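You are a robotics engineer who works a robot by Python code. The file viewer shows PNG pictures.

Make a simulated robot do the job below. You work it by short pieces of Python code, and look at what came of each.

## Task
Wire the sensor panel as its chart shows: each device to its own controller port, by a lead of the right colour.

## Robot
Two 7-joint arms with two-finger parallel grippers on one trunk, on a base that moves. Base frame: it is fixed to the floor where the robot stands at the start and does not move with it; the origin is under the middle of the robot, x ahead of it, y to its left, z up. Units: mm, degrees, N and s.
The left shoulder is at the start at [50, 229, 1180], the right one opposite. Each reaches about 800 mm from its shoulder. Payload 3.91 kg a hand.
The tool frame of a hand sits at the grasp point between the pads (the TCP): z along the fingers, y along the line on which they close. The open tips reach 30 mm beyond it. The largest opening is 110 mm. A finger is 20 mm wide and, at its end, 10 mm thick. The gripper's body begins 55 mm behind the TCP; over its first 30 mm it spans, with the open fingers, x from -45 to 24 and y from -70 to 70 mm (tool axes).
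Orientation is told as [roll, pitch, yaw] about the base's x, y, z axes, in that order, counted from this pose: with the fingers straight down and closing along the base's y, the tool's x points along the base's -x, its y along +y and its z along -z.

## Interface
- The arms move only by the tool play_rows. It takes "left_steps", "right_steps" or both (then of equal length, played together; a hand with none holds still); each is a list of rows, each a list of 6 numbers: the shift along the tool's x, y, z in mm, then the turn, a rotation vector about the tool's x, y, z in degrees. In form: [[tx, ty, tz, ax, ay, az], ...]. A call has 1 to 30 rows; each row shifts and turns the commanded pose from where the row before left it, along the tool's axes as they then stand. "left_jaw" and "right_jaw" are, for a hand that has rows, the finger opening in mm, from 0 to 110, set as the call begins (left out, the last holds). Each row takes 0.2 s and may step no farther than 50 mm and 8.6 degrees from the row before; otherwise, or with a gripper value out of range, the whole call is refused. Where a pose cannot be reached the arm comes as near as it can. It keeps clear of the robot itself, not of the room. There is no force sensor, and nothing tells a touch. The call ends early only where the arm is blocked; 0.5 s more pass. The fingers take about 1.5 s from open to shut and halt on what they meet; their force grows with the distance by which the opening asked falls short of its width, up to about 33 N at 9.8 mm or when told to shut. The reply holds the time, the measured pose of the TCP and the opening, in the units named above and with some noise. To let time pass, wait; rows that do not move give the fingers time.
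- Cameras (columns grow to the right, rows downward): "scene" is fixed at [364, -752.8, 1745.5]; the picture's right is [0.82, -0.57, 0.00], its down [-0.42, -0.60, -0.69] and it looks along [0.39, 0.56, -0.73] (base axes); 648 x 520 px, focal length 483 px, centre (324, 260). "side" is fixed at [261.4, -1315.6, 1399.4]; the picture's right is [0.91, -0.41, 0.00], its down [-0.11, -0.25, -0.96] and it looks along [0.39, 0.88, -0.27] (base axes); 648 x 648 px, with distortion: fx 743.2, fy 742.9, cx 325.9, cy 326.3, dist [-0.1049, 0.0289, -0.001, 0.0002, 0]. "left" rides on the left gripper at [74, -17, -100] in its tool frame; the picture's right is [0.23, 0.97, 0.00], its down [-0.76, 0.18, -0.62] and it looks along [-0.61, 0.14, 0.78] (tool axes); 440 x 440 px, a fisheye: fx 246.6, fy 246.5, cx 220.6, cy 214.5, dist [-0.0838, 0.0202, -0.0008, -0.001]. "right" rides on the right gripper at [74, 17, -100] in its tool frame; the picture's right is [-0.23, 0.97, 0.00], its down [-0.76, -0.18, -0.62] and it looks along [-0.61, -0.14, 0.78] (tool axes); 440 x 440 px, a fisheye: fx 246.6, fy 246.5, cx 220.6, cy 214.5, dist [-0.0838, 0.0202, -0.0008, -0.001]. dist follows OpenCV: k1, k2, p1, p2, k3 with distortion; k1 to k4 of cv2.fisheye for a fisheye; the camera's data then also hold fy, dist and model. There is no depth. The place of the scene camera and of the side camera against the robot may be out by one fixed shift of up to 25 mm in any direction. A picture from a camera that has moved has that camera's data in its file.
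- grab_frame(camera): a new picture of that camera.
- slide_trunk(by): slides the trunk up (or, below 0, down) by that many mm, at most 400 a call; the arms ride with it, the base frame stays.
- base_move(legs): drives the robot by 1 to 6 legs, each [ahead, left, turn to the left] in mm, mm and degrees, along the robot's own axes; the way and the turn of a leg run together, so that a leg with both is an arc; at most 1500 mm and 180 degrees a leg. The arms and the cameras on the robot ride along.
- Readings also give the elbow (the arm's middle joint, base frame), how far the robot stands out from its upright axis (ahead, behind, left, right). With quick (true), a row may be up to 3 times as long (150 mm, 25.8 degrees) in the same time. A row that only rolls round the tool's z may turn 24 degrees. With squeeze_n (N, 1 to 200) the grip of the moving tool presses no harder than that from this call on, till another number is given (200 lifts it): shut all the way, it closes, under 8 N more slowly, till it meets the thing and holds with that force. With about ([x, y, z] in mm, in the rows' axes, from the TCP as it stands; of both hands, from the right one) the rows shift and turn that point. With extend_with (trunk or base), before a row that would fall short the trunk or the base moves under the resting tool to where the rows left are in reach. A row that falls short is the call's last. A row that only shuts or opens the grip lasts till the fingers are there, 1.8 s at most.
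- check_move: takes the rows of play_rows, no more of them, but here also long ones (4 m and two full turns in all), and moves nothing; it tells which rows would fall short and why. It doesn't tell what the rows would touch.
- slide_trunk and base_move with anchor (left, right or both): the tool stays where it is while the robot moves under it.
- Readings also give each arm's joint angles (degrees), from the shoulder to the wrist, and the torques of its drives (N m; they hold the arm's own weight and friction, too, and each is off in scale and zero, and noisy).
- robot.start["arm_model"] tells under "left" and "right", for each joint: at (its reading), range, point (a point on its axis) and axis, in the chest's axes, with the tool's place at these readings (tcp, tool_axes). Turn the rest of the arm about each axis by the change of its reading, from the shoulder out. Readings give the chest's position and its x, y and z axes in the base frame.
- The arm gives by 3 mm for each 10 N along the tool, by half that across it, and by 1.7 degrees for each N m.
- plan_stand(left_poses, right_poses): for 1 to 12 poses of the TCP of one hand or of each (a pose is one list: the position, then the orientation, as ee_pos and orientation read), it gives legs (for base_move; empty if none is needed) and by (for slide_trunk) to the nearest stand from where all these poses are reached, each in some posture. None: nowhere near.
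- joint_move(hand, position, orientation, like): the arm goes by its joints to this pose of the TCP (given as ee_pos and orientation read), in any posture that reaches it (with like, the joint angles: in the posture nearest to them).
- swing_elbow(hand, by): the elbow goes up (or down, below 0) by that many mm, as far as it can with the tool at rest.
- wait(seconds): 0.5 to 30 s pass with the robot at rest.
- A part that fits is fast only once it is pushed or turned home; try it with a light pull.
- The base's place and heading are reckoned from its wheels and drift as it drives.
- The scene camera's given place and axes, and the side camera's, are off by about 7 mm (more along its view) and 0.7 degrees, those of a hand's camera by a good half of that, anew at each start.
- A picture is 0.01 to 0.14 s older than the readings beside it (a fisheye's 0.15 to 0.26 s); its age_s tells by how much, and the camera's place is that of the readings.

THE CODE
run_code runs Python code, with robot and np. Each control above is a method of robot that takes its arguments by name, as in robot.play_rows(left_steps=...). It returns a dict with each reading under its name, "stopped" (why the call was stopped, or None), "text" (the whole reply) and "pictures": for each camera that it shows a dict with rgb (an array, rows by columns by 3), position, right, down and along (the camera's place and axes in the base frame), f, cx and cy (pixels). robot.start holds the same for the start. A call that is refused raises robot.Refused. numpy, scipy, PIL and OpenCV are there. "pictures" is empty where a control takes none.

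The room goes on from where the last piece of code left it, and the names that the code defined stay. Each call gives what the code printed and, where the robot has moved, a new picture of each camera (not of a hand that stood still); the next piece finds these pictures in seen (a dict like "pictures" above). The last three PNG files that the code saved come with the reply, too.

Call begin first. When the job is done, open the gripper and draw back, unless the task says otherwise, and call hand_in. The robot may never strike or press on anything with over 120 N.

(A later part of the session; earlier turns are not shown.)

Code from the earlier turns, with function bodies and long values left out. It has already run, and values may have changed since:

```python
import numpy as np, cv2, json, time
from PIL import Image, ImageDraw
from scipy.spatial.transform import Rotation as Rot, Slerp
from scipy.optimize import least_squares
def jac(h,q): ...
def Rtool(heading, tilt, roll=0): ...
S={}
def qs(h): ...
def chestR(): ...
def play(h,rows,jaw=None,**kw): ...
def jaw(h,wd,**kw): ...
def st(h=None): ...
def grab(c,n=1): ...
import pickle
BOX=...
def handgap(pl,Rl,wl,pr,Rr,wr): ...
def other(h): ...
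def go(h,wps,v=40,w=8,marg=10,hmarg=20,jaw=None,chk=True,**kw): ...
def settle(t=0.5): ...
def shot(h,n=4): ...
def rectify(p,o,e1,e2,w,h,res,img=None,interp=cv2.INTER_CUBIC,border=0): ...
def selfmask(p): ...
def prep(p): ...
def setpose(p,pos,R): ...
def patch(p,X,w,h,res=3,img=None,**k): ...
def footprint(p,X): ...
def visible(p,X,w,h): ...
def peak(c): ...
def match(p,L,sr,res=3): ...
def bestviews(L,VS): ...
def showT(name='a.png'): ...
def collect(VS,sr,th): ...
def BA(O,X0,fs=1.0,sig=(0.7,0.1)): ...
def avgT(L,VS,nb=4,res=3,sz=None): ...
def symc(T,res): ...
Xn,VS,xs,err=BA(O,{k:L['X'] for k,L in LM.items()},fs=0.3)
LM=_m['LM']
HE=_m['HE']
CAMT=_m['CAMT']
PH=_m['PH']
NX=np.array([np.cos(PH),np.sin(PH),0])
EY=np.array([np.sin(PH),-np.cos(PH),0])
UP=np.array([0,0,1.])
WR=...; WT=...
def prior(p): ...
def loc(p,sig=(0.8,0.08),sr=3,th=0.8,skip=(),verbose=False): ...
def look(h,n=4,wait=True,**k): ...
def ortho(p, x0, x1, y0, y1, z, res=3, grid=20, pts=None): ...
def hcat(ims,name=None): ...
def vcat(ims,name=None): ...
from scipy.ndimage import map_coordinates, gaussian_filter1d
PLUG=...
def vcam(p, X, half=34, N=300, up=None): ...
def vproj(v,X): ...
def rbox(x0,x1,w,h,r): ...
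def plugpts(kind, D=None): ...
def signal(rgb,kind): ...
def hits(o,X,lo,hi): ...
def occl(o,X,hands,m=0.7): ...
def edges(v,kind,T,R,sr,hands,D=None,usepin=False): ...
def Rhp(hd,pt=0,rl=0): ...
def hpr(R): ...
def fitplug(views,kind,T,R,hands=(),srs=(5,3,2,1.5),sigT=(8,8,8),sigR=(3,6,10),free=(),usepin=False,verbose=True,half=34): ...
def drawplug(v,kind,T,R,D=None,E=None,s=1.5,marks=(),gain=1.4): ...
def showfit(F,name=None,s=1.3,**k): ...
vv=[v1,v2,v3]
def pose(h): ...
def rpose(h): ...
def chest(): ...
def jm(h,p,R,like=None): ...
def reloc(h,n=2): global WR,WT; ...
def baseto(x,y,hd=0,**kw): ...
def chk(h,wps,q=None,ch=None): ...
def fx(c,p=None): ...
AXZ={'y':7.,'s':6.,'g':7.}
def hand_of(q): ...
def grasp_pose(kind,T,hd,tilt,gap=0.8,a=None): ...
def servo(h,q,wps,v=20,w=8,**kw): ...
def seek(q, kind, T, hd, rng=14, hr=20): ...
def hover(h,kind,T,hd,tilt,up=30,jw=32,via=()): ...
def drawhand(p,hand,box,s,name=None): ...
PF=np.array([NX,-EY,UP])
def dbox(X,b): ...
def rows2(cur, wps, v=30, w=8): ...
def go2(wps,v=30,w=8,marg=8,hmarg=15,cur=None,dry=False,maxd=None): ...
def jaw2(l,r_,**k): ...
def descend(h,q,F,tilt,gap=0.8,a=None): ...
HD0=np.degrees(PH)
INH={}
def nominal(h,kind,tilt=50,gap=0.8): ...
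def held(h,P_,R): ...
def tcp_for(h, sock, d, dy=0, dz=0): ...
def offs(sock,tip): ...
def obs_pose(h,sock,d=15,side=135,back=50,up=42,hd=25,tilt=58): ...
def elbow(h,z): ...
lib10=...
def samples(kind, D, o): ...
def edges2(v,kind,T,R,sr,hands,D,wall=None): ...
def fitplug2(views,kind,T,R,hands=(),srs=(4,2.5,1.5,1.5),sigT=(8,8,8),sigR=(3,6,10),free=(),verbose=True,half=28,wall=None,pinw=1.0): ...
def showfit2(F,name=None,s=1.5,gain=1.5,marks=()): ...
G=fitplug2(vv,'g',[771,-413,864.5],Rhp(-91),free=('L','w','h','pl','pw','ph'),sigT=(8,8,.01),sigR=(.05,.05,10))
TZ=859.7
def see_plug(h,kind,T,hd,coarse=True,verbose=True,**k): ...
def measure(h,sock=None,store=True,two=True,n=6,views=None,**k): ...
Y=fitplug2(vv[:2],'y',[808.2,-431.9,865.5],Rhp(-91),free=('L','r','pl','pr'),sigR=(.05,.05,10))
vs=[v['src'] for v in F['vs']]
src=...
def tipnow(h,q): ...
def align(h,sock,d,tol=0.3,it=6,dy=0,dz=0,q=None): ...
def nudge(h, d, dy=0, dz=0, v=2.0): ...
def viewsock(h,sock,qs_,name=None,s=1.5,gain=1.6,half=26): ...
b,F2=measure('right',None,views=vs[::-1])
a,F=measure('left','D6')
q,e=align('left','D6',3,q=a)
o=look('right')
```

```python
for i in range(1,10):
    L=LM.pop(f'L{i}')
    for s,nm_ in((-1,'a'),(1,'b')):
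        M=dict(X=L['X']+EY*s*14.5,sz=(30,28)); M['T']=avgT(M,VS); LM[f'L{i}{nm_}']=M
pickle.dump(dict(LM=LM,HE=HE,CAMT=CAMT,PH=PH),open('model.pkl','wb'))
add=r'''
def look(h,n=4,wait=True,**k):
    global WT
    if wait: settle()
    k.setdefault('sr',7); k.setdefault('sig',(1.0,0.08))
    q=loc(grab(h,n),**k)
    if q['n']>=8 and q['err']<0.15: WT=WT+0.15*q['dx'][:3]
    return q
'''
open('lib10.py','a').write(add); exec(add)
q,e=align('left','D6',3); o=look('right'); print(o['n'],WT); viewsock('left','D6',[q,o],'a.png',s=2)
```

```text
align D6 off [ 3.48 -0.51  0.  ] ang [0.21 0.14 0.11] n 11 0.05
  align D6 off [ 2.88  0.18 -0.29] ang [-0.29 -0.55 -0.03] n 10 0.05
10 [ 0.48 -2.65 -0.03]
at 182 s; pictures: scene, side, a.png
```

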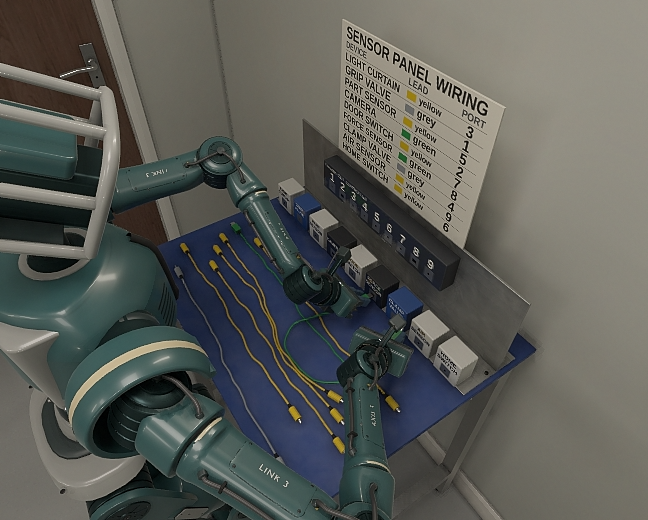

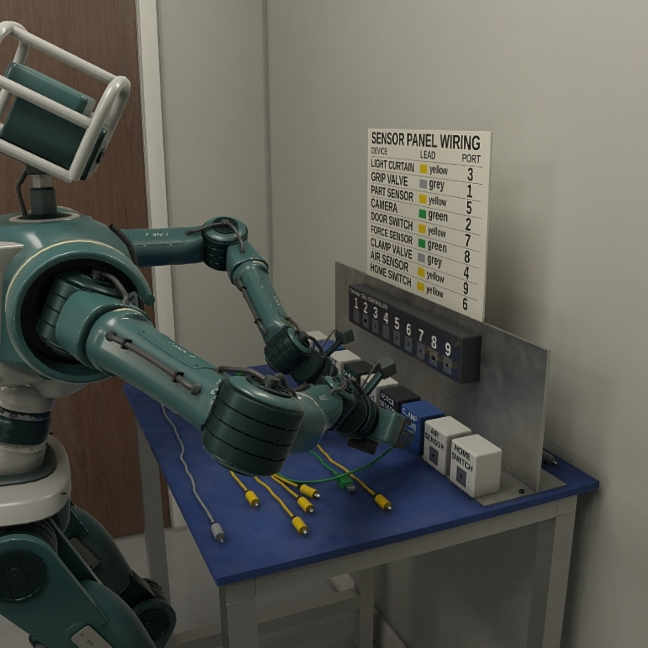

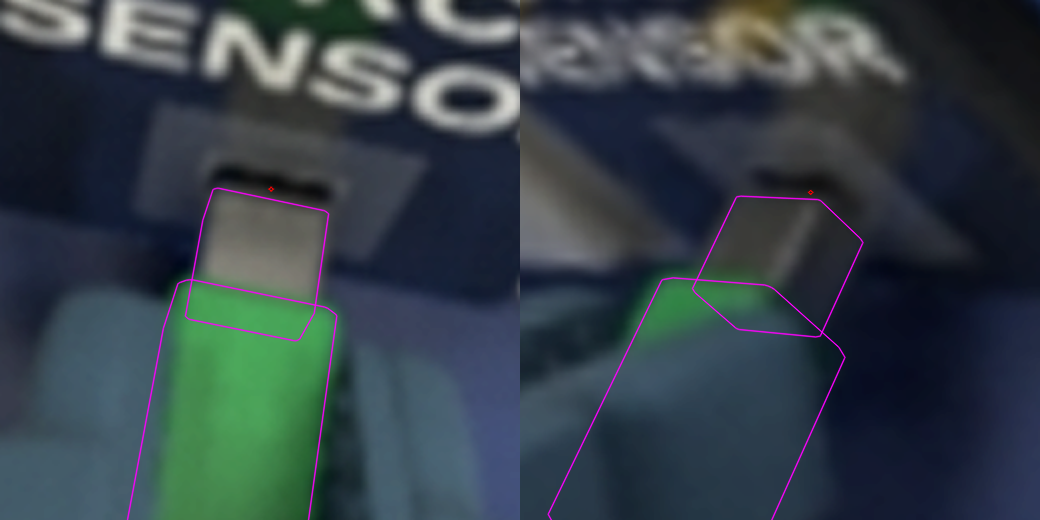

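```python
add=r'''
def plugd(h,sock,q):
    # gap between the plug body's front and the socket face, by the own camera
    T,R=held(h,q['P'],q['R']); kind=INH[h]['kind']
    F=fitplug2([q],kind,T,R,[hand_of(q)],srs=(5,2,1.5),sigT=(5,.3,.05),sigR=(.05,.1,.2),verbose=False,wall=LM[sock]['X']@NX+1.2,pinw=.01)
    return offs(sock,F['T'])[0],(F['T']-T)@R[:,0]
def step(h,sock,d,dy=0,dz=0,v=2.):
    nudge(h,d,dy,dz,v); q=look(h,3); tip,R=tipnow(h,q); g,s=plugd(h,sock,q)
    print('  step',d,'tip',offs(sock,tip),'ang',hpr(R)-[HD0,0,0],'gap %.2f slip %.2f'%(g,s),'n',q['n'],'w',S[h+'_width']); return q,offs(sock,tip),g,s
'''
open('lib10.py','a').write(add); exec(add)
print(plugd('left','D6',q))
for d in (2,2,2): q,e,g,s=step('left','D6',d)
o=look('right'); viewsock('left','D6',[q,o],'a.png',s=2)
```

```text
(np.float64(14.308662289252693), np.float64(-0.13244840719226622))
  step 2 tip [ 0.6  -0.17 -0.39] ang [-0.28 -0.59 -0.02] gap 12.04 slip -0.13 n 10 w 15.0
  step 2 tip [-0.87 -0.14 -0.09] ang [-0.31 -0.51 -0.04] gap 10.50 slip -0.08 n 10 w 15.0
  step 2 tip [-2.1   0.01 -0.09] ang [-0.24 -0.59  0.05] gap 9.25 slip -0.05 n 10 w 15.0
at 185 s; pictures: scene, left, side, a.png
```

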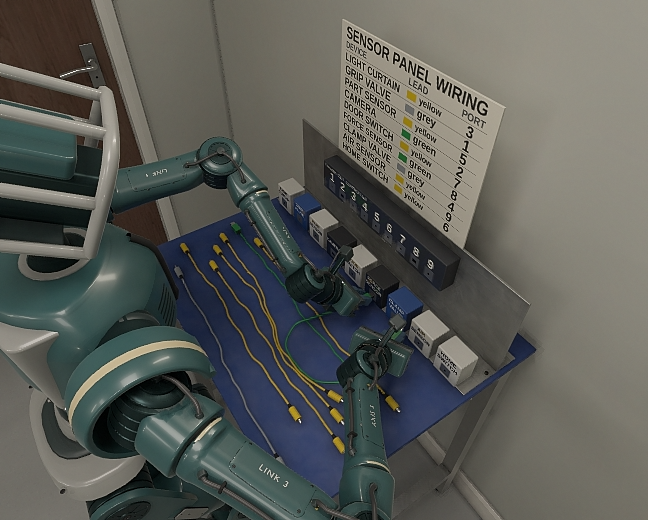

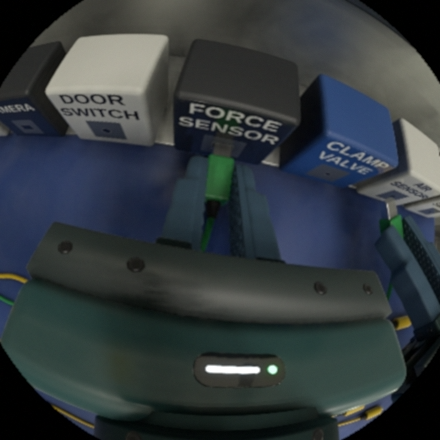

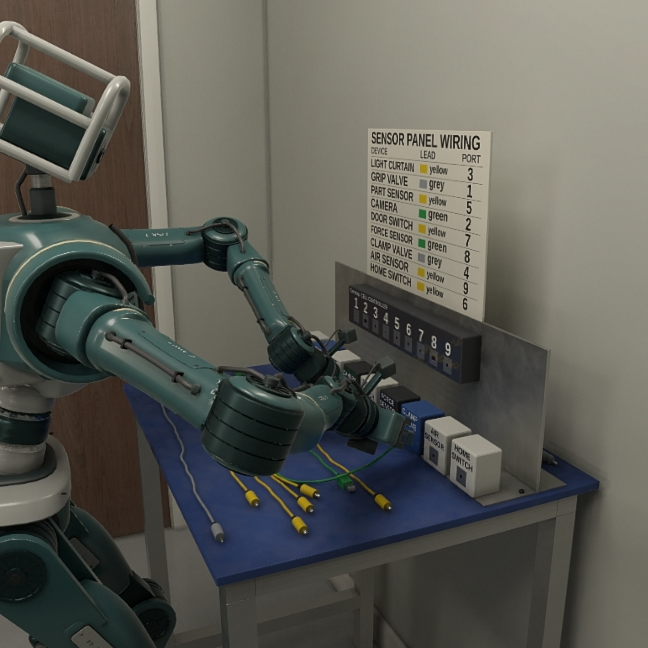

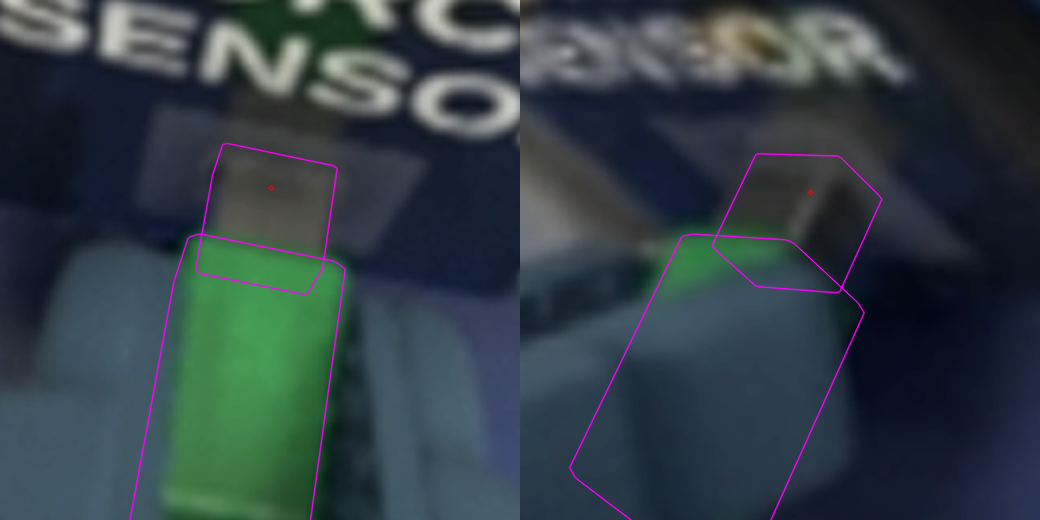

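```python
tot=6
for i in range(9):
    q,e,g,s=step('left','D6',2); tot+=2
    lag=tot-(2.88-e[0]); print('     lag %.1f'%lag, S['left_joint torques'])
    if g<0.4 or lag>6 or s<-1.5: break
o=look('right'); viewsock('left','D6',[q,o],'a.png',s=2)
```

```text
step 2 tip [-4.52 -0.03 -0.23] ang [-0.29 -0.49  0.01] gap 6.81 slip -0.04 n 10 w 15.0
     lag 0.6 [16.76, -0.11, 4.44, -1.89, -0.59, -0.16, 0.08]
  step 2 tip [-4.65 -0.01 -0.22] ang [-0.24 -0.77  0.07] gap 6.71 slip -0.07 n 10 w 15.0
     lag 2.5 [18.26, 0.01, 4.96, -2.42, -0.86, -0.11, 0.03]
  step 2 tip [-5.67 -0.06 -0.17] ang [-0.3  -0.96 -0.03] gap 5.65 slip -0.02 n 10 w 15.0
     lag 3.5 [18.97, 0.53, 4.88, -2.69, -1.17, -0.13, 0.02]
  step 2 tip [-6.18 -0.05 -0.2 ] ang [-0.29 -1.    0.01] gap 5.16 slip -0.03 n 10 w 15.0
     lag 4.9 [19.46, 0.41, 4.48, -3.22, -1.34, -0.22, 0.01]
  step 2 tip [-6.83 -0.05 -0.22] ang [-0.3  -1.    0.06] gap 4.48 slip -0.01 n 10 w 15.0
     lag 6.3 [19.92, 1.79, 4.72, -3.78, -1.4, -0.17, 0.06]
at 190 s; pictures: scene, left, side, a.png
```

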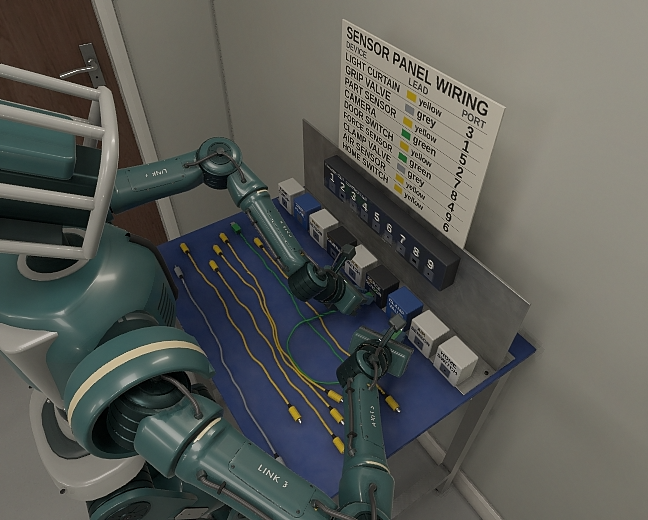

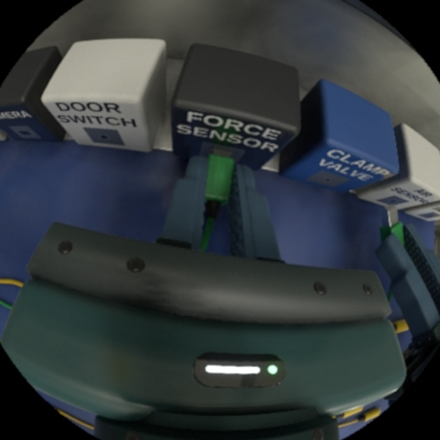

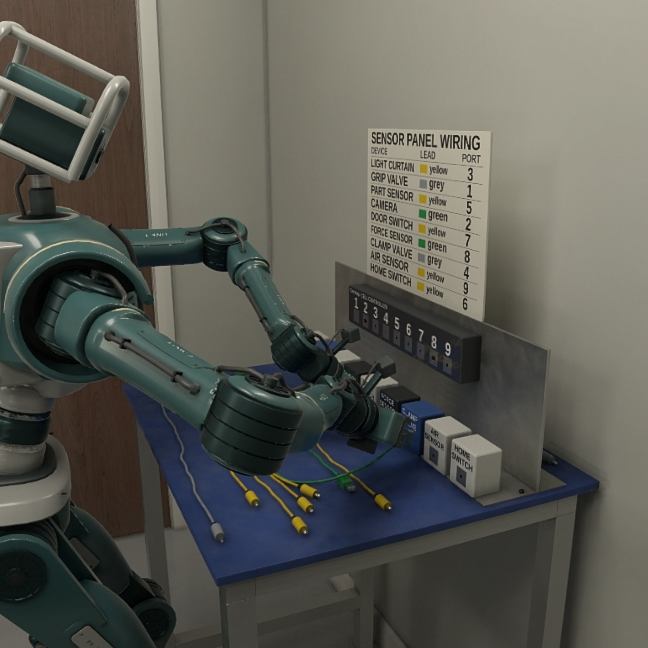

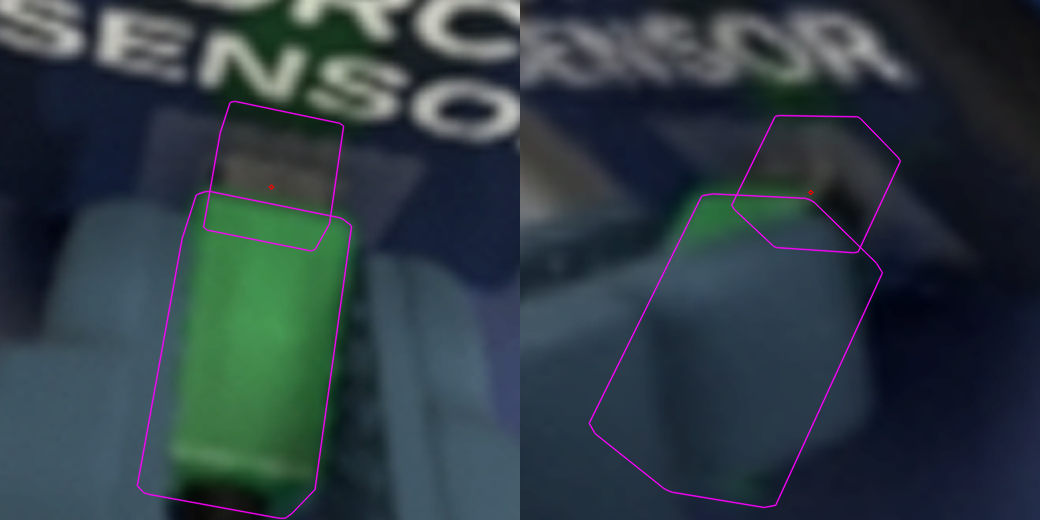

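```python
add=r'''
def torq(h,n=3): return np.mean([settle()[h+'_joint torques'] for i in range(n)],0)
def force(h,t,t0):
    J=jac(h,qs(h))[0][:3].T/1000; W_=1/np.array([.3,.3,.2,.25,.06,.08,.05]); return PF@WR@chestR()@np.linalg.lstsq(J*W_[:,None],(np.array(t)-t0)*W_,rcond=None)[0]
'''
open('lib10.py','a').write(add); exec(add)
t0=np.array([16.6,-0.1,4.4,-1.8,-.55,-.15,.06]); print(force('left',torq('left'),t0))
for i in range(6):
    q,e,g,s=step('left','D6',2); tot+=2
    lag=tot-(2.88-e[0]); print('     lag %.1f'%lag, force('left',S['left_joint torques'],t0))
    if g<0.4 or lag>13 or s<-1.5: break
o=look('right'); viewsock('left','D6',[q,o],'a.png',s=2)
```

```text
[ 4.2  -0.88  3.16]
  step 2 tip [-7.54 -0.07 -0.27] ang [-0.36 -1.22  0.04] gap 3.85 slip -0.09 n 10 w 15.0
     lag 7.6 [ 7.59 -1.35  2.26]
  step 2 tip [-10.6   -0.07  -0.48] ang [-0.26 -1.16  0.12] gap 0.72 slip -0.02 n 10 w 15.0
     lag 6.5 [ 6.54 -2.05  2.03]
  step 2 tip [-11.19  -0.08  -0.52] ang [-0.21 -1.19  0.1 ] gap 0.08 slip 0.03 n 9 w 15.0
     lag 7.9 [ 8.75 -2.57  2.24]
at 195 s; pictures: scene, left, side, a.png
```

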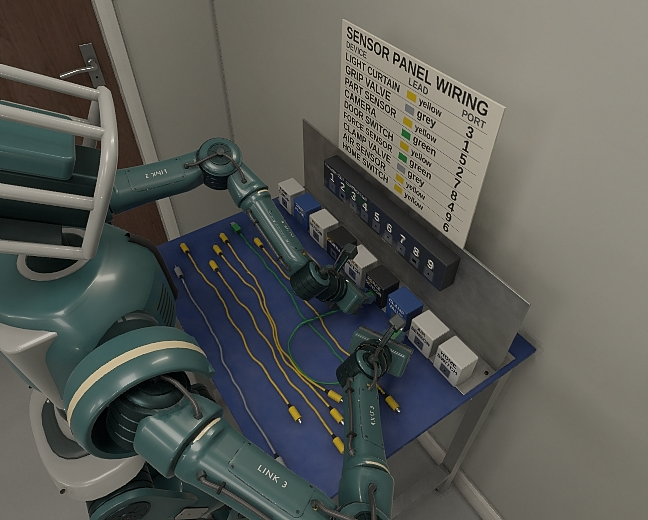

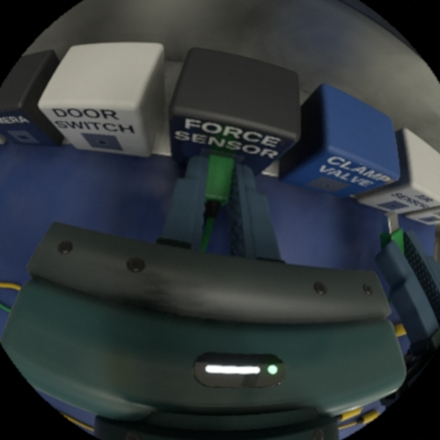

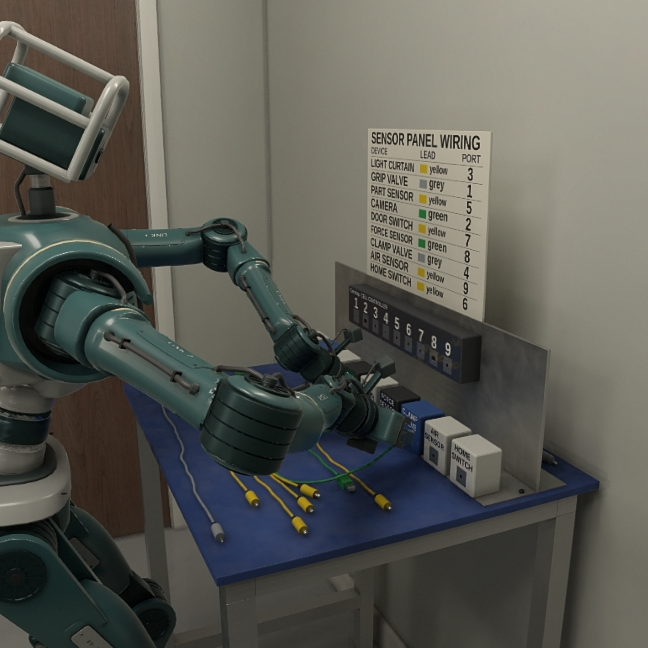

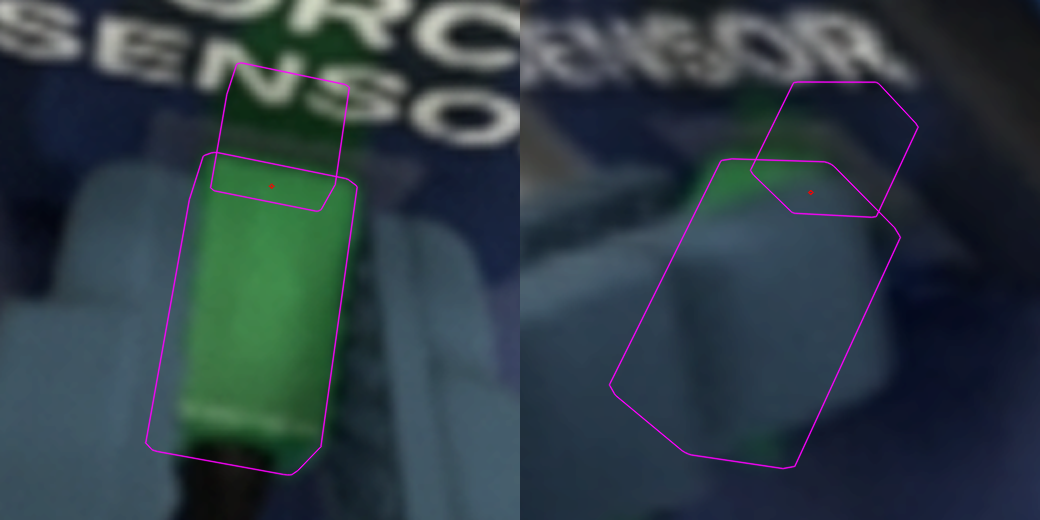

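```python
q,e,g,s=step('left','D6',2); tot+=2; lag=tot-(2.88-e[0]); print(lag,force('left',S['left_joint torques'],t0))
q,e,g,s=step('left','D6',-lag); print(force('left',S['left_joint torques'],t0))
q,e,g,s=step('left','D6',-2.5); print(force('left',S['left_joint torques'],t0))
q,e,g,s=step('left','D6',6.5); print(force('left',S['left_joint torques'],t0))
nudge('left',-4); jaw('left',32); q=look('left'); print(offs('D6',tipnow('left',q)[0]))
p,R=pose('left'); go('left',(p+[-25,0,45],R),v=15,marg=2,hmarg=5)
q=look('left'); o=look('right')
F=fitplug2([q,o],'g',LM['D6']['X'],Rhp(HD0),[hand_of(q),hand_of(o)],wall=LM['D6']['X']@NX+1.2,pinw=.01,sigT=(3,1,1),sigR=(1,1,1)); print(offs('D6',F['T'])); showfit2(F,'a.png')
```

```text
step 2 tip [-11.19  -0.09  -0.53] ang [-0.21 -1.35  0.11] gap -0.32 slip 0.43 n 9 w 15.0
9.93400545193889 [10.9  -3.12  2.5 ]
  step -9.93400545193889 tip [-11.19  -0.07  -0.47] ang [-0.19 -0.58  0.01] gap 0.17 slip -0.06 n 9 w 15.0
[-0.82 -0.8   2.3 ]
  step -2.5 tip [-11.22  -0.04  -0.42] ang [-0.32 -0.13 -0.03] gap 0.11 slip -0.03 n 9 w 15.0
[-5.4   1.63  2.17]
  step 6.5 tip [-11.22  -0.05  -0.49] ang [-0.22 -0.69  0.06] gap 0.00 slip 0.07 n 9 w 15.0
[ 1.29 -1.53  2.83]
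[-11.09   0.    -0.5 ]
g T [ 856.43 -224.16  886.81] hpr [-1.22 -0.83  0.62] sdtip [0.11 0.21 0.24] sdR [0.6  0.49 0.41] n [94, 94] e [0.15 0.1 ] {}
[ 0.77 -0.17 -0.01]
at 204 s; pictures: scene, left, side, a.png
```

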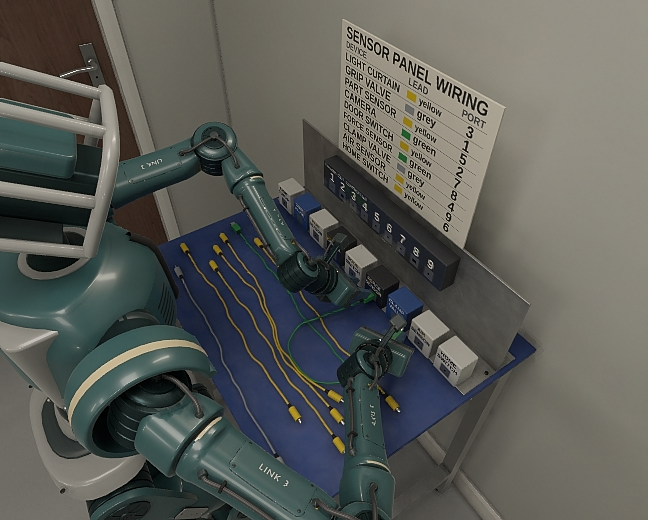

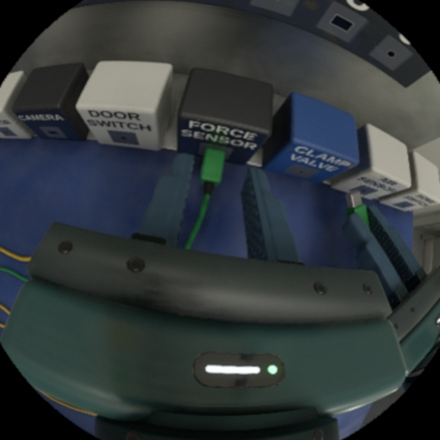

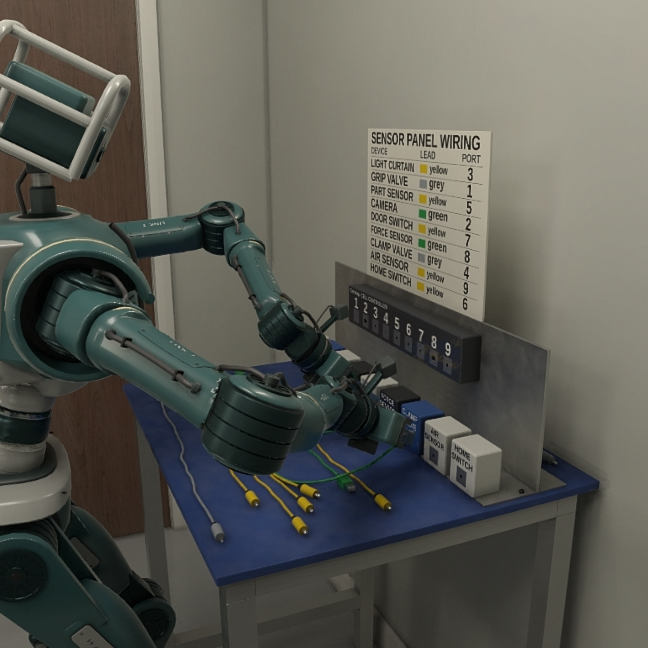

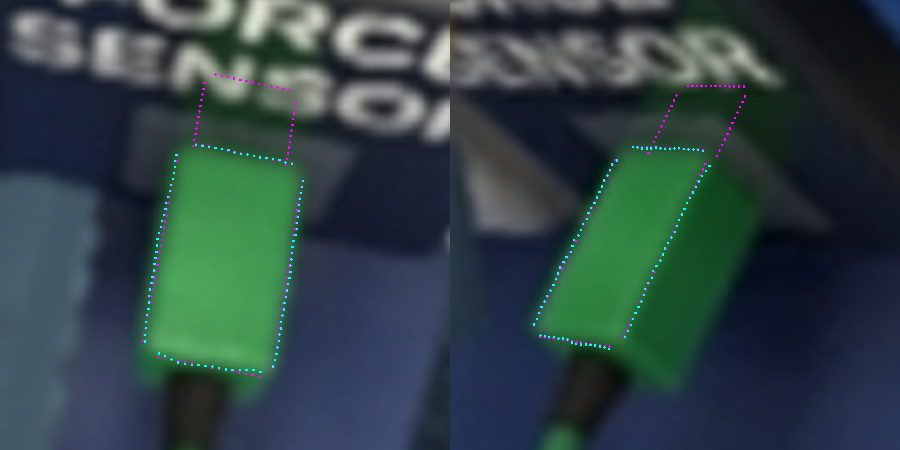

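```python
lib11=r'''
DONE=globals().get('DONE',{})
def push(h,sock,q,maxlag=15):
    kind=INH[h]['kind']; pl=PLUG[kind]['pl']; d0=offs(sock,tipnow(h,q)[0])[0]; tot=0; last=d0; still=0; log=[]
    for i in range(22):
        d=2 if tot<6 or last<-pl+2 else 2.5
        nudge(h,d); tot+=d; q=look(h,3); tip,R=tipnow(h,q); e=offs(sock,tip); g,s=plugd(h,sock,q); lag=tot-(d0-e[0])
        log.append('%.1f/%.1f/%.1f(%.1f,%.1f)'%(e[0],lag,s,e[1],e[2]))
        if q['n']<3: print(' '.join(log)); raise Exception('few landmarks')
        still=still+1 if last-e[0]<0.2 else 0; last=e[0]
        if e[0]-min(s,0)>-2.0 and (lag>3.5 or s<-1.5):
            print(' depth/lag/slip(left,up):',' '.join(log)); nudge(h,-lag+e[0]-4); return 'blocked',q,0
        if e[0]<-pl+1.3 and still>=1 and lag>7: break
        if lag>maxlag or s<-3: break
    print(' depth/lag/slip(left,up):',' '.join(log))
    return ('home' if e[0]<-pl+1.3 and s>-1.3 else 'short'),q,lag
def pulltest(h,sock,q,lag):
    e0=offs(sock,tipnow(h,q)[0]); nudge(h,-lag-2.3,v=3); q=look(h,3); e1=offs(sock,tipnow(h,q)[0])
    nudge(h,2.3+6,v=3); q=look(h,3); e2=offs(sock,tipnow(h,q)[0]); nudge(h,-6,v=3)
    print(' pull: depth %.2f -> %.2f, pushed again %.2f'%(e0[0],e1[0],e2[0])); return e1[0]-e0[0]<0.6
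def release(h,sock,jw=30,back=(-22,0,48)):
    jaw(h,jw); p,R=pose(h); go(h,(p+np.array(back,float),R),v=15,marg=1,hmarg=3)
def seatcheck(sock,kind,hs=('left','right'),name=None):
    settle(); vs=[look(h,5,wait=False) for h in hs]
    F=fitplug2(vs,kind,LM[sock]['X']-NX*.3,Rhp(HD0),[hand_of(v) for v in vs],wall=LM[sock]['X']@NX+1.2,pinw=.01,sigT=(3,.5,.3),sigR=(1,1,1),verbose=False,srs=(3,2,1.5))
    print(' seat',sock,'(gap,left,up)',offs(sock,F['T']),'n',F['n']); return showfit2(F,name,s=1.0)
def insert(h,sock,tol=0.3,q=None,dy=0,dz=0):
    q,e=align(h,sock,2.5,tol=tol,q=q,dy=dy,dz=dz); g,s=plugd(h,sock,q); print(' slip before %.2f'%s)
    if abs(s)>0.9: raise Exception('plug moved in hand')
    r,q,lag=push(h,sock,q); print(sock,r)
    if r!='home': return False
    if not pulltest(h,sock,q,lag): print('does not hold'); return False
    release(h,sock); DONE[sock]=INH[h]['kind']; return True
'''
open('lib11.py','w').write(lib11); exec(lib11); DONE['D6']='g'
b,F2=measure('right',None)
W={'right':tcp_for('right','P8',22),'left':obs_pose('left','P8',8,side=140)}
pl,Rl=pose('left'); pr,Rr=pose('right')
go2([{'left':([780,-150,1010],Rtool(-15,55)),'right':([790,-340,1010],Rtool(10,52))},W]); st()
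a,F=measure('right','P8',store=False); vcat([showfit2(F2),showfit2(F)],'a.png')
```

```text
g T [ 827.68 -348.39  911.57] hpr [24.84 10.82 -0.27] sdtip [0.11 0.11 0.17] sdR [0.39 0.83 0.44] n [60, 53] e [0.17 0.14] {}
 loc [(11, 0.04), (12, 0.06)] inhand T [ 4.49  0.35 38.81] tip change(plug axes) [ 0.    0.18 -0.07] rot [ 0.03 -0.13  0.02] 
left [860.0, -136.3, 1056.2] [0.4, 58.0, 155.3] w 31.8 q [111, 23, -120, 105, 36, -42, -87] elb [617.3, 187.8, 1273.0]
right [849.6, -275.9, 1035.1] [0.1, 47.6, 178.9] w 14.8 q [81, 37, -83, 110, 38, -80, -105] elb [593.1, -551.4, 1141.7]
chest [291.3, -146.1, 1181.0] base [291.6, -147.2, -0.0] t 207.0
g T [ 880.3  -276.71 1011.46] hpr [-1.05  0.25 -0.06] sdtip [0.16 0.11 0.22] sdR [0.39 0.8  0.44] n [60, 40] e [0.12 0.24] {}
 loc [(10, 0.03), (16, 0.05)] inhand T [ 4.7   0.41 38.51] tip change(plug axes) [-0.08 -0.07  0.39] rot [ 0.09 -0.14 -0.02] tip off (d,left,up) [24.48 -0.26 -0.26]
at 207 s; pictures: scene, right, left, side, a.png
```

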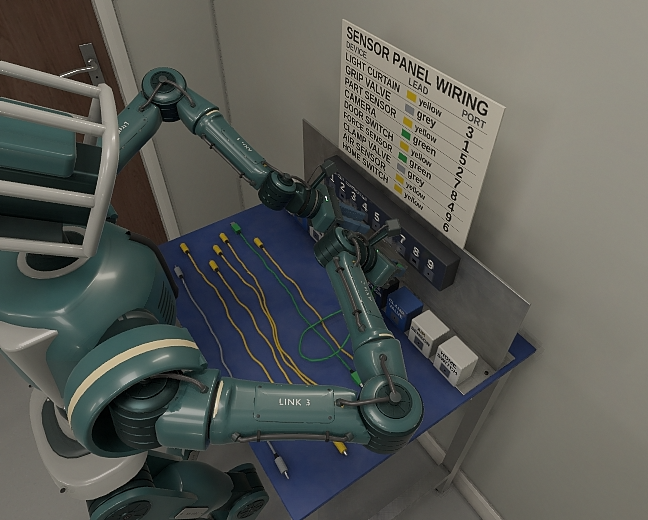

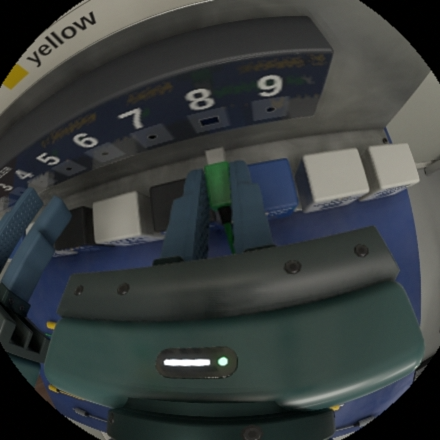

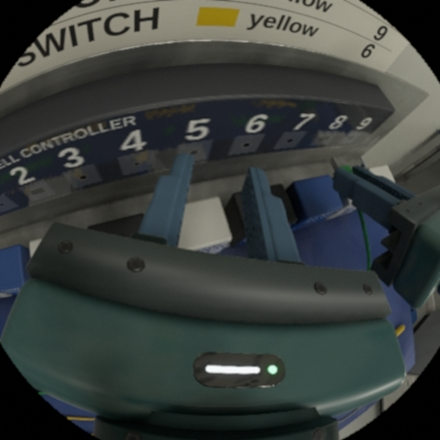

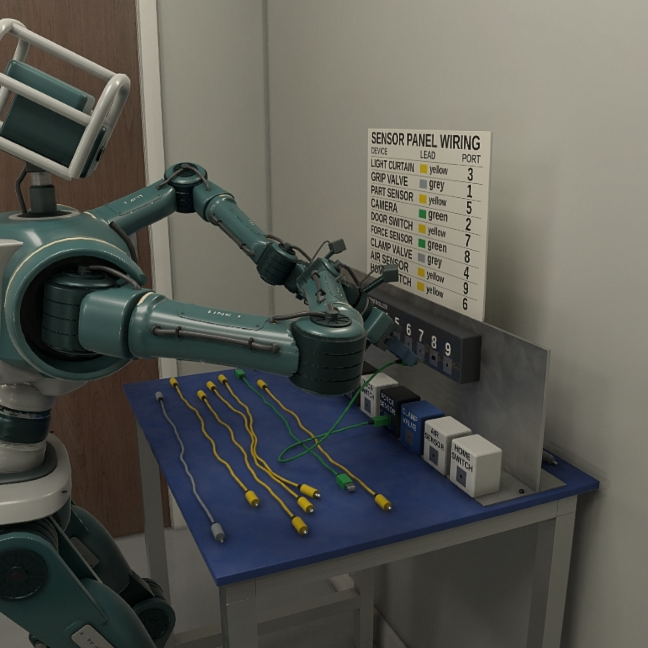

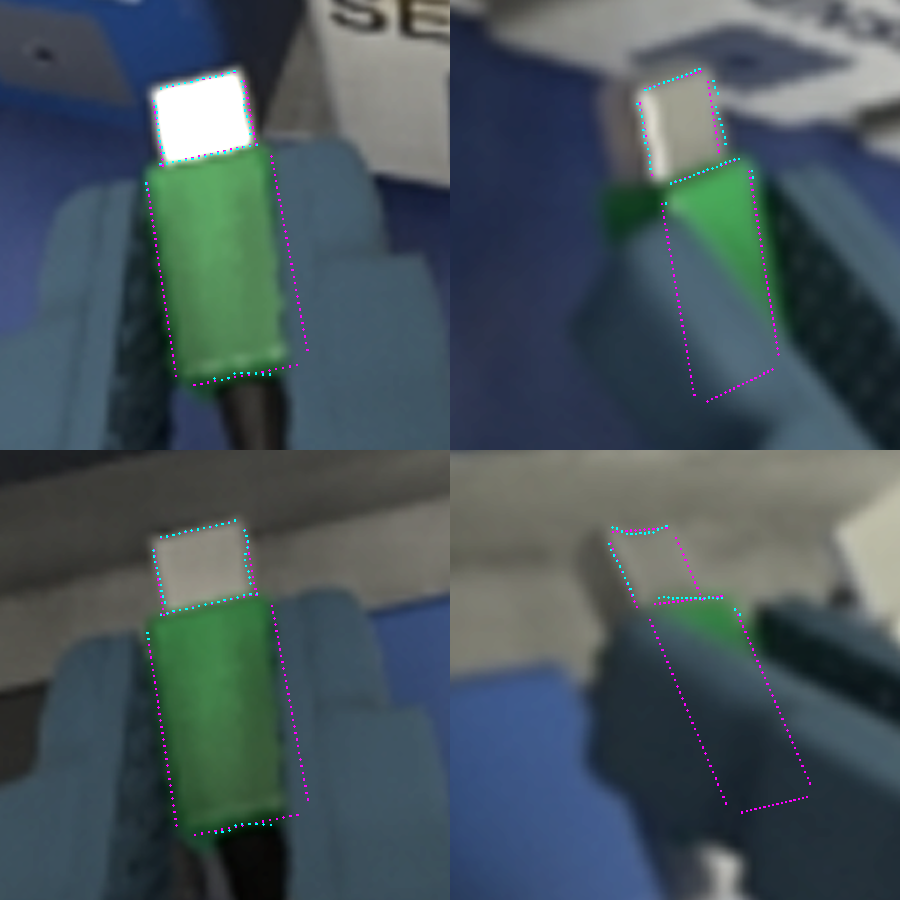

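```python
ok=insert('right','P8',dz=-0.3); print(ok)
if ok: seatcheck('P8','g',name='a.png')
```

```text
align P8 off [24.41 -0.24 -0.41] ang [-0.15  0.13 -0.14] n 10 0.03
  align P8 off [ 2.09 -0.46  0.2 ] ang [-0.16  0.01 -0.12] n 5 0.03
  align P8 off [ 2.58  0.01 -0.18] ang [-0.15 -0.31  0.16] n 5 0.03
 slip before -0.01
 depth/lag/slip(left,up): 0.4/-0.1/-0.0(0.2,-0.3) -1.3/0.1/-0.0(-0.2,-0.9) -2.6/0.8/0.0(0.2,-0.8) -4.9/1.0/0.0(0.2,-0.9) -5.7/2.7/0.1(0.2,-0.9) -6.6/4.3/0.1(0.3,-0.9) -7.6/5.8/0.1(0.3,-1.0) -10.9/5.0/0.0(0.3,-1.2) -11.3/6.6/-0.2(0.3,-1.2) -11.3/8.6/-0.3(0.3,-1.2)
P8 home
 pull: depth -11.35 -> -11.29, pushed again -11.42
True
 seat P8 (gap,left,up) [ 0.65  0.21 -0.29] n [91, 85]
at 227 s; pictures: scene, right, side, a.png
```

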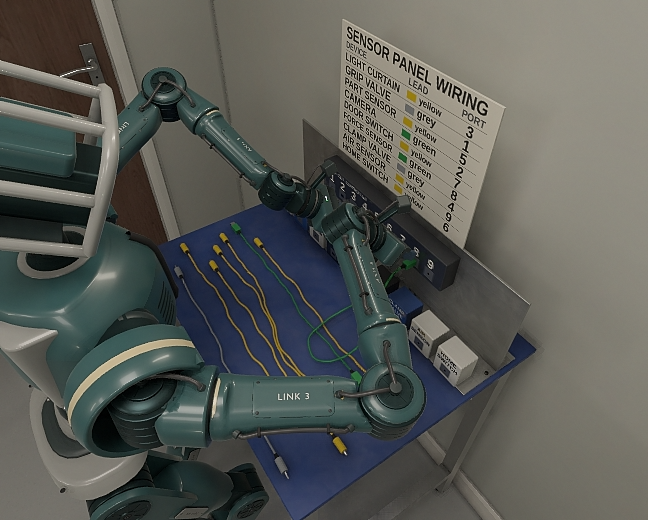

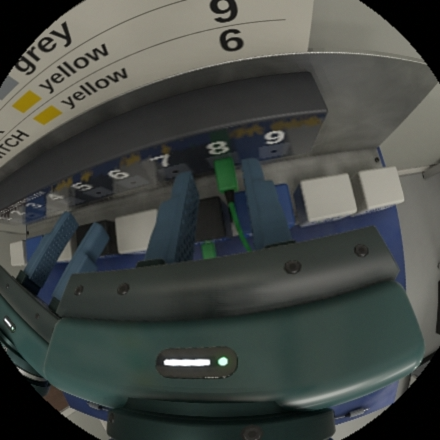

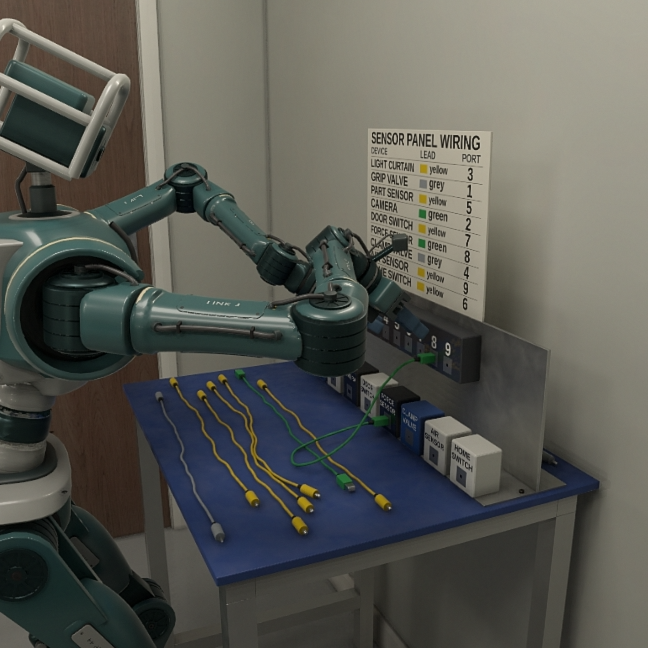

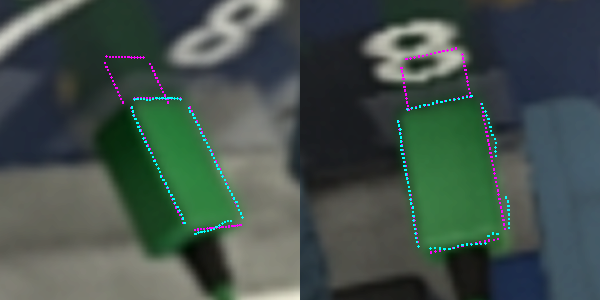

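```python
add=r'''
def overview(name='a.png',z=864,cam='scene'):
    return ortho(fx(cam),440,900,-560,280,z,1.15,100).save(name)
def park(z=1120):
    go2([{'left':([790,130,z],Rtool(0,45)),'right':([790,-430,z],Rtool(0,45))}])
def topview(name='a.png'):
    a=look('left',3); b=look('right',3,wait=False)
    hcat([ortho(a,450,870,-150,270,864,1.3,50),ortho(b,450,870,-550,-130,864,1.3,50)],name); return a,b
'''
open('lib11.py','a').write(add); exec(add)
go2([{'left':([790,-60,1120],Rtool(0,50)),'right':([790,-330,1120],Rtool(0,50))},{'left':([730,60,1130],Rtool(45,30)),'right':([730,-360,1130],Rtool(-45,30))}]); st()
topview()
```

```text
left [728.8, 61.4, 1131.2] [0.2, 30.2, -135.4] w 31.8 q [134, 38, -118, 117, 93, -90, -65] elb [531.0, 261.8, 1347.4]
right [729.0, -357.2, 1130.8] [0.0, 30.0, 134.6] w 29.9 q [106, 43, -86, 117, 80, -112, -66] elb [568.2, -570.5, 1247.2]
chest [290.6, -146.6, 1179.4] base [291.6, -147.2, -0.0] t 230.0
at 230 s; pictures: scene, right, left, side, a.png
```

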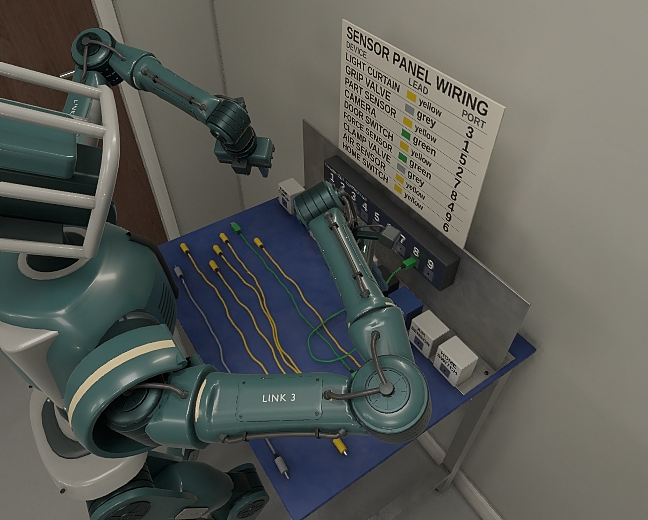

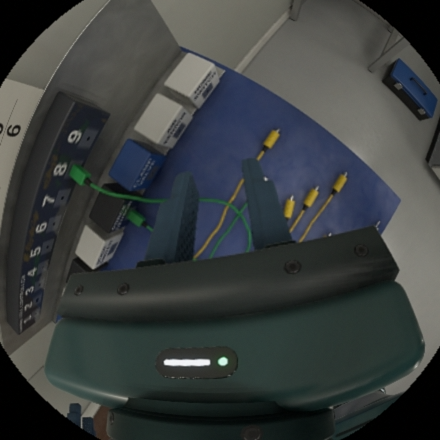

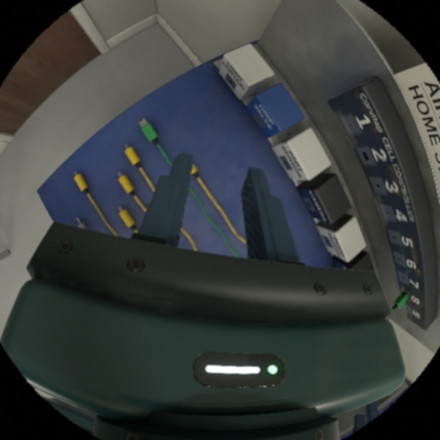

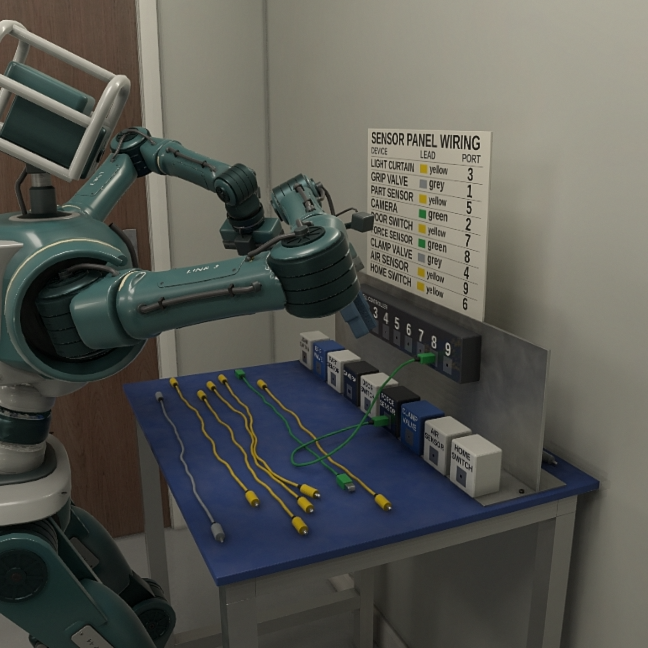

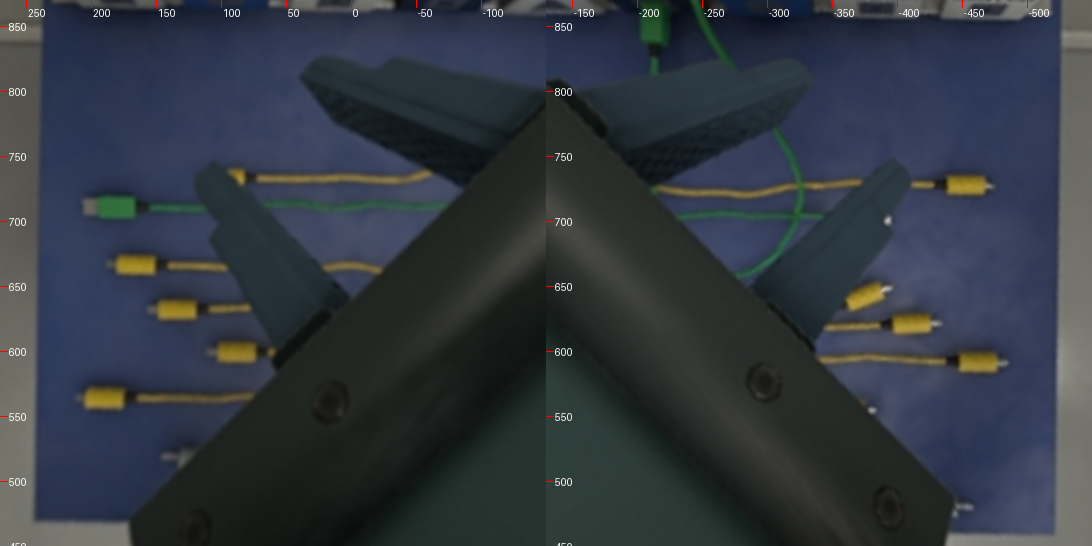

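```python
elbow('left',1270)
go2([{'left':([735,80,990],Rtool(80,42)),'right':([727,-432,990],Rtool(-80,42))}]); st()
qL,FL=hover('left','y',[736,112,866],89,50,jw=23)
qR,FR=hover('right','y',[727,-467,866],-91,50,jw=26)
st(); hcat([showfit2(FL,s=1),showfit2(FR,s=1)],'a.png')
```

```text
left [735.4, 80.0, 991.9] [-0.2, 42.2, -99.8] w 31.8 q [107, 28, -119, 106, 81, -104, -25] elb [611.8, 208.6, 1252.5]
right [726.4, -432.8, 988.6] [-0.2, 42.3, 99.7] w 29.9 q [106, 39, -119, 112, 73, -104, -30] elb [579.7, -559.1, 1238.5]
chest [290.5, -146.0, 1180.7] base [291.6, -147.2, -0.0] t 233.3
left sees y [733.5  110.33 866.69] hd 89.8 n [112] e 0.13 loc 6
left sees y [733.5  110.47 866.69] hd 88.9 n [110] e 0.11 loc 6
right sees y [ 726.52 -466.15  866.71] hd -90.7 n [112] e 0.13 loc 3
right sees y [ 726.47 -466.18  866.7 ] hd -90.5 n [110] e 0.14 loc 3
left [733.4, 76.0, 905.8] [0.3, 50.2, -90.2] w 22.8 q [95, 19, -125, 94, 79, -105, -15] elb [640.0, 164.7, 1190.8]
right [727.1, -431.9, 906.3] [0.4, 50.1, 89.3] w 25.8 q [95, 29, -124, 99, 73, -105, -18] elb [615.9, -514.5, 1188.9]
chest [290.0, -146.1, 1173.8] base [291.6, -147.2, -0.0] t 239.2
at 239 s; pictures: scene, right, left, side, a.png
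```

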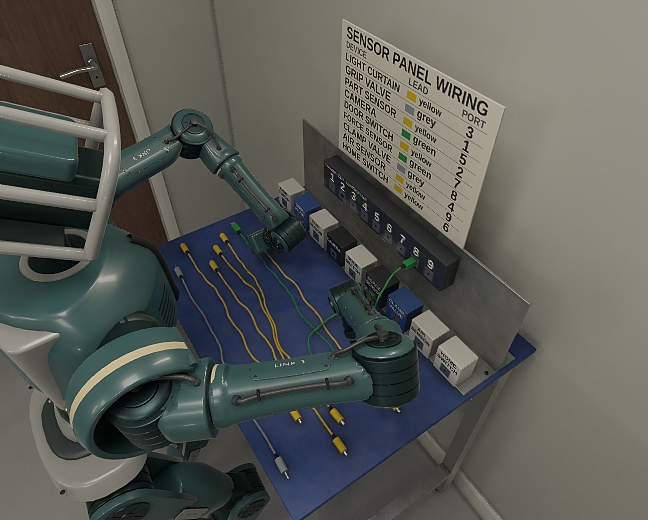

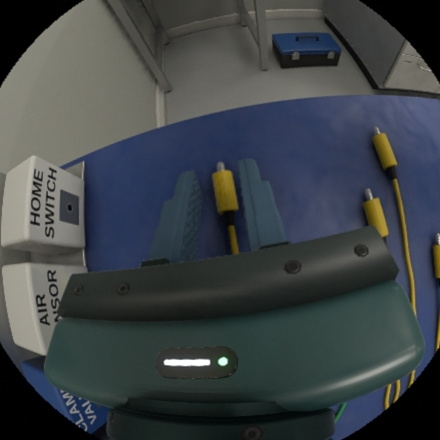

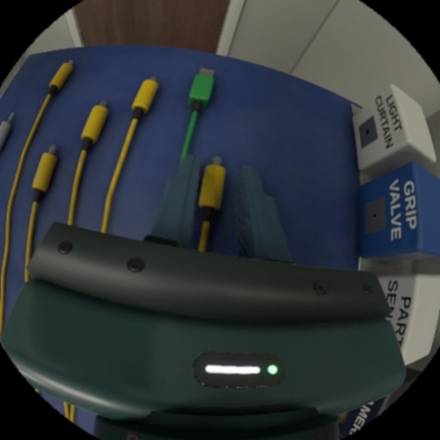

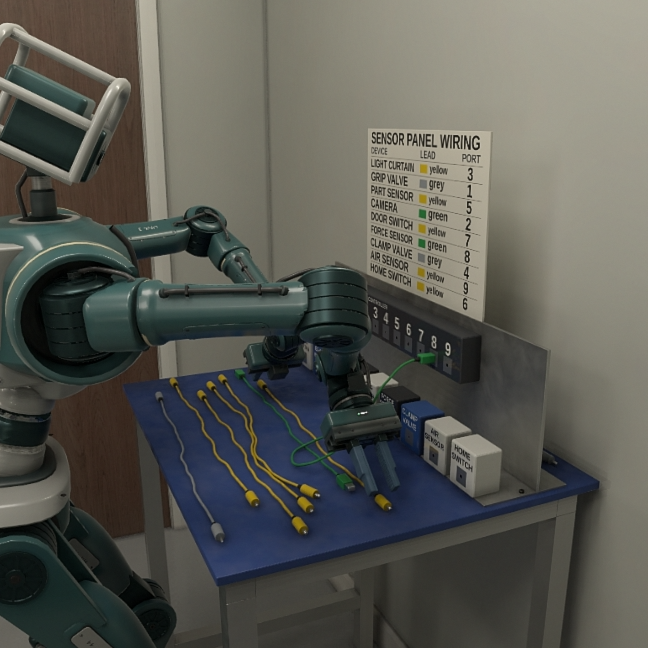

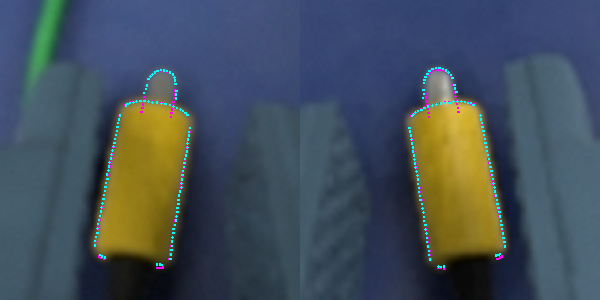

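```python
FL['T'][0]+=0.8
descend('left',qL,FL,50,gap=.6); descend('right',qR,FR,50,gap=.6); jaw2(0,0); settle(); print(S['left_width'],S['right_width'])
nominal('left','y'); nominal('right','y')
pl,Rl=pose('left'); pr,Rr=pose('right')
go2([{'left':(pl+[0,-2,25],Rl),'right':(pr+[0,2,25],Rr),'v':12},{'left':([610,pl[1]-3,960],Rl),'right':([600,pr[1]+3,960],Rr),'v':20}],marg=-1); st()
```

```text
12.2 12.5
left [610.5, 75.0, 958.9] [-0.2, 50.0, -91.3] w 12.2 q [107, 21, -127, 124, 93, -106, 7] elb [625.3, 179.4, 1247.8]
right [600.3, -428.6, 961.0] [-0.5, 50.3, 89.0] w 12.5 q [107, 34, -129, 130, 84, -109, 4] elb [593.6, -536.7, 1241.5]
chest [289.9, -146.3, 1174.2] base [291.6, -147.2, -0.0] t 244.4
at 244 s; pictures: scene, right, left, side
```

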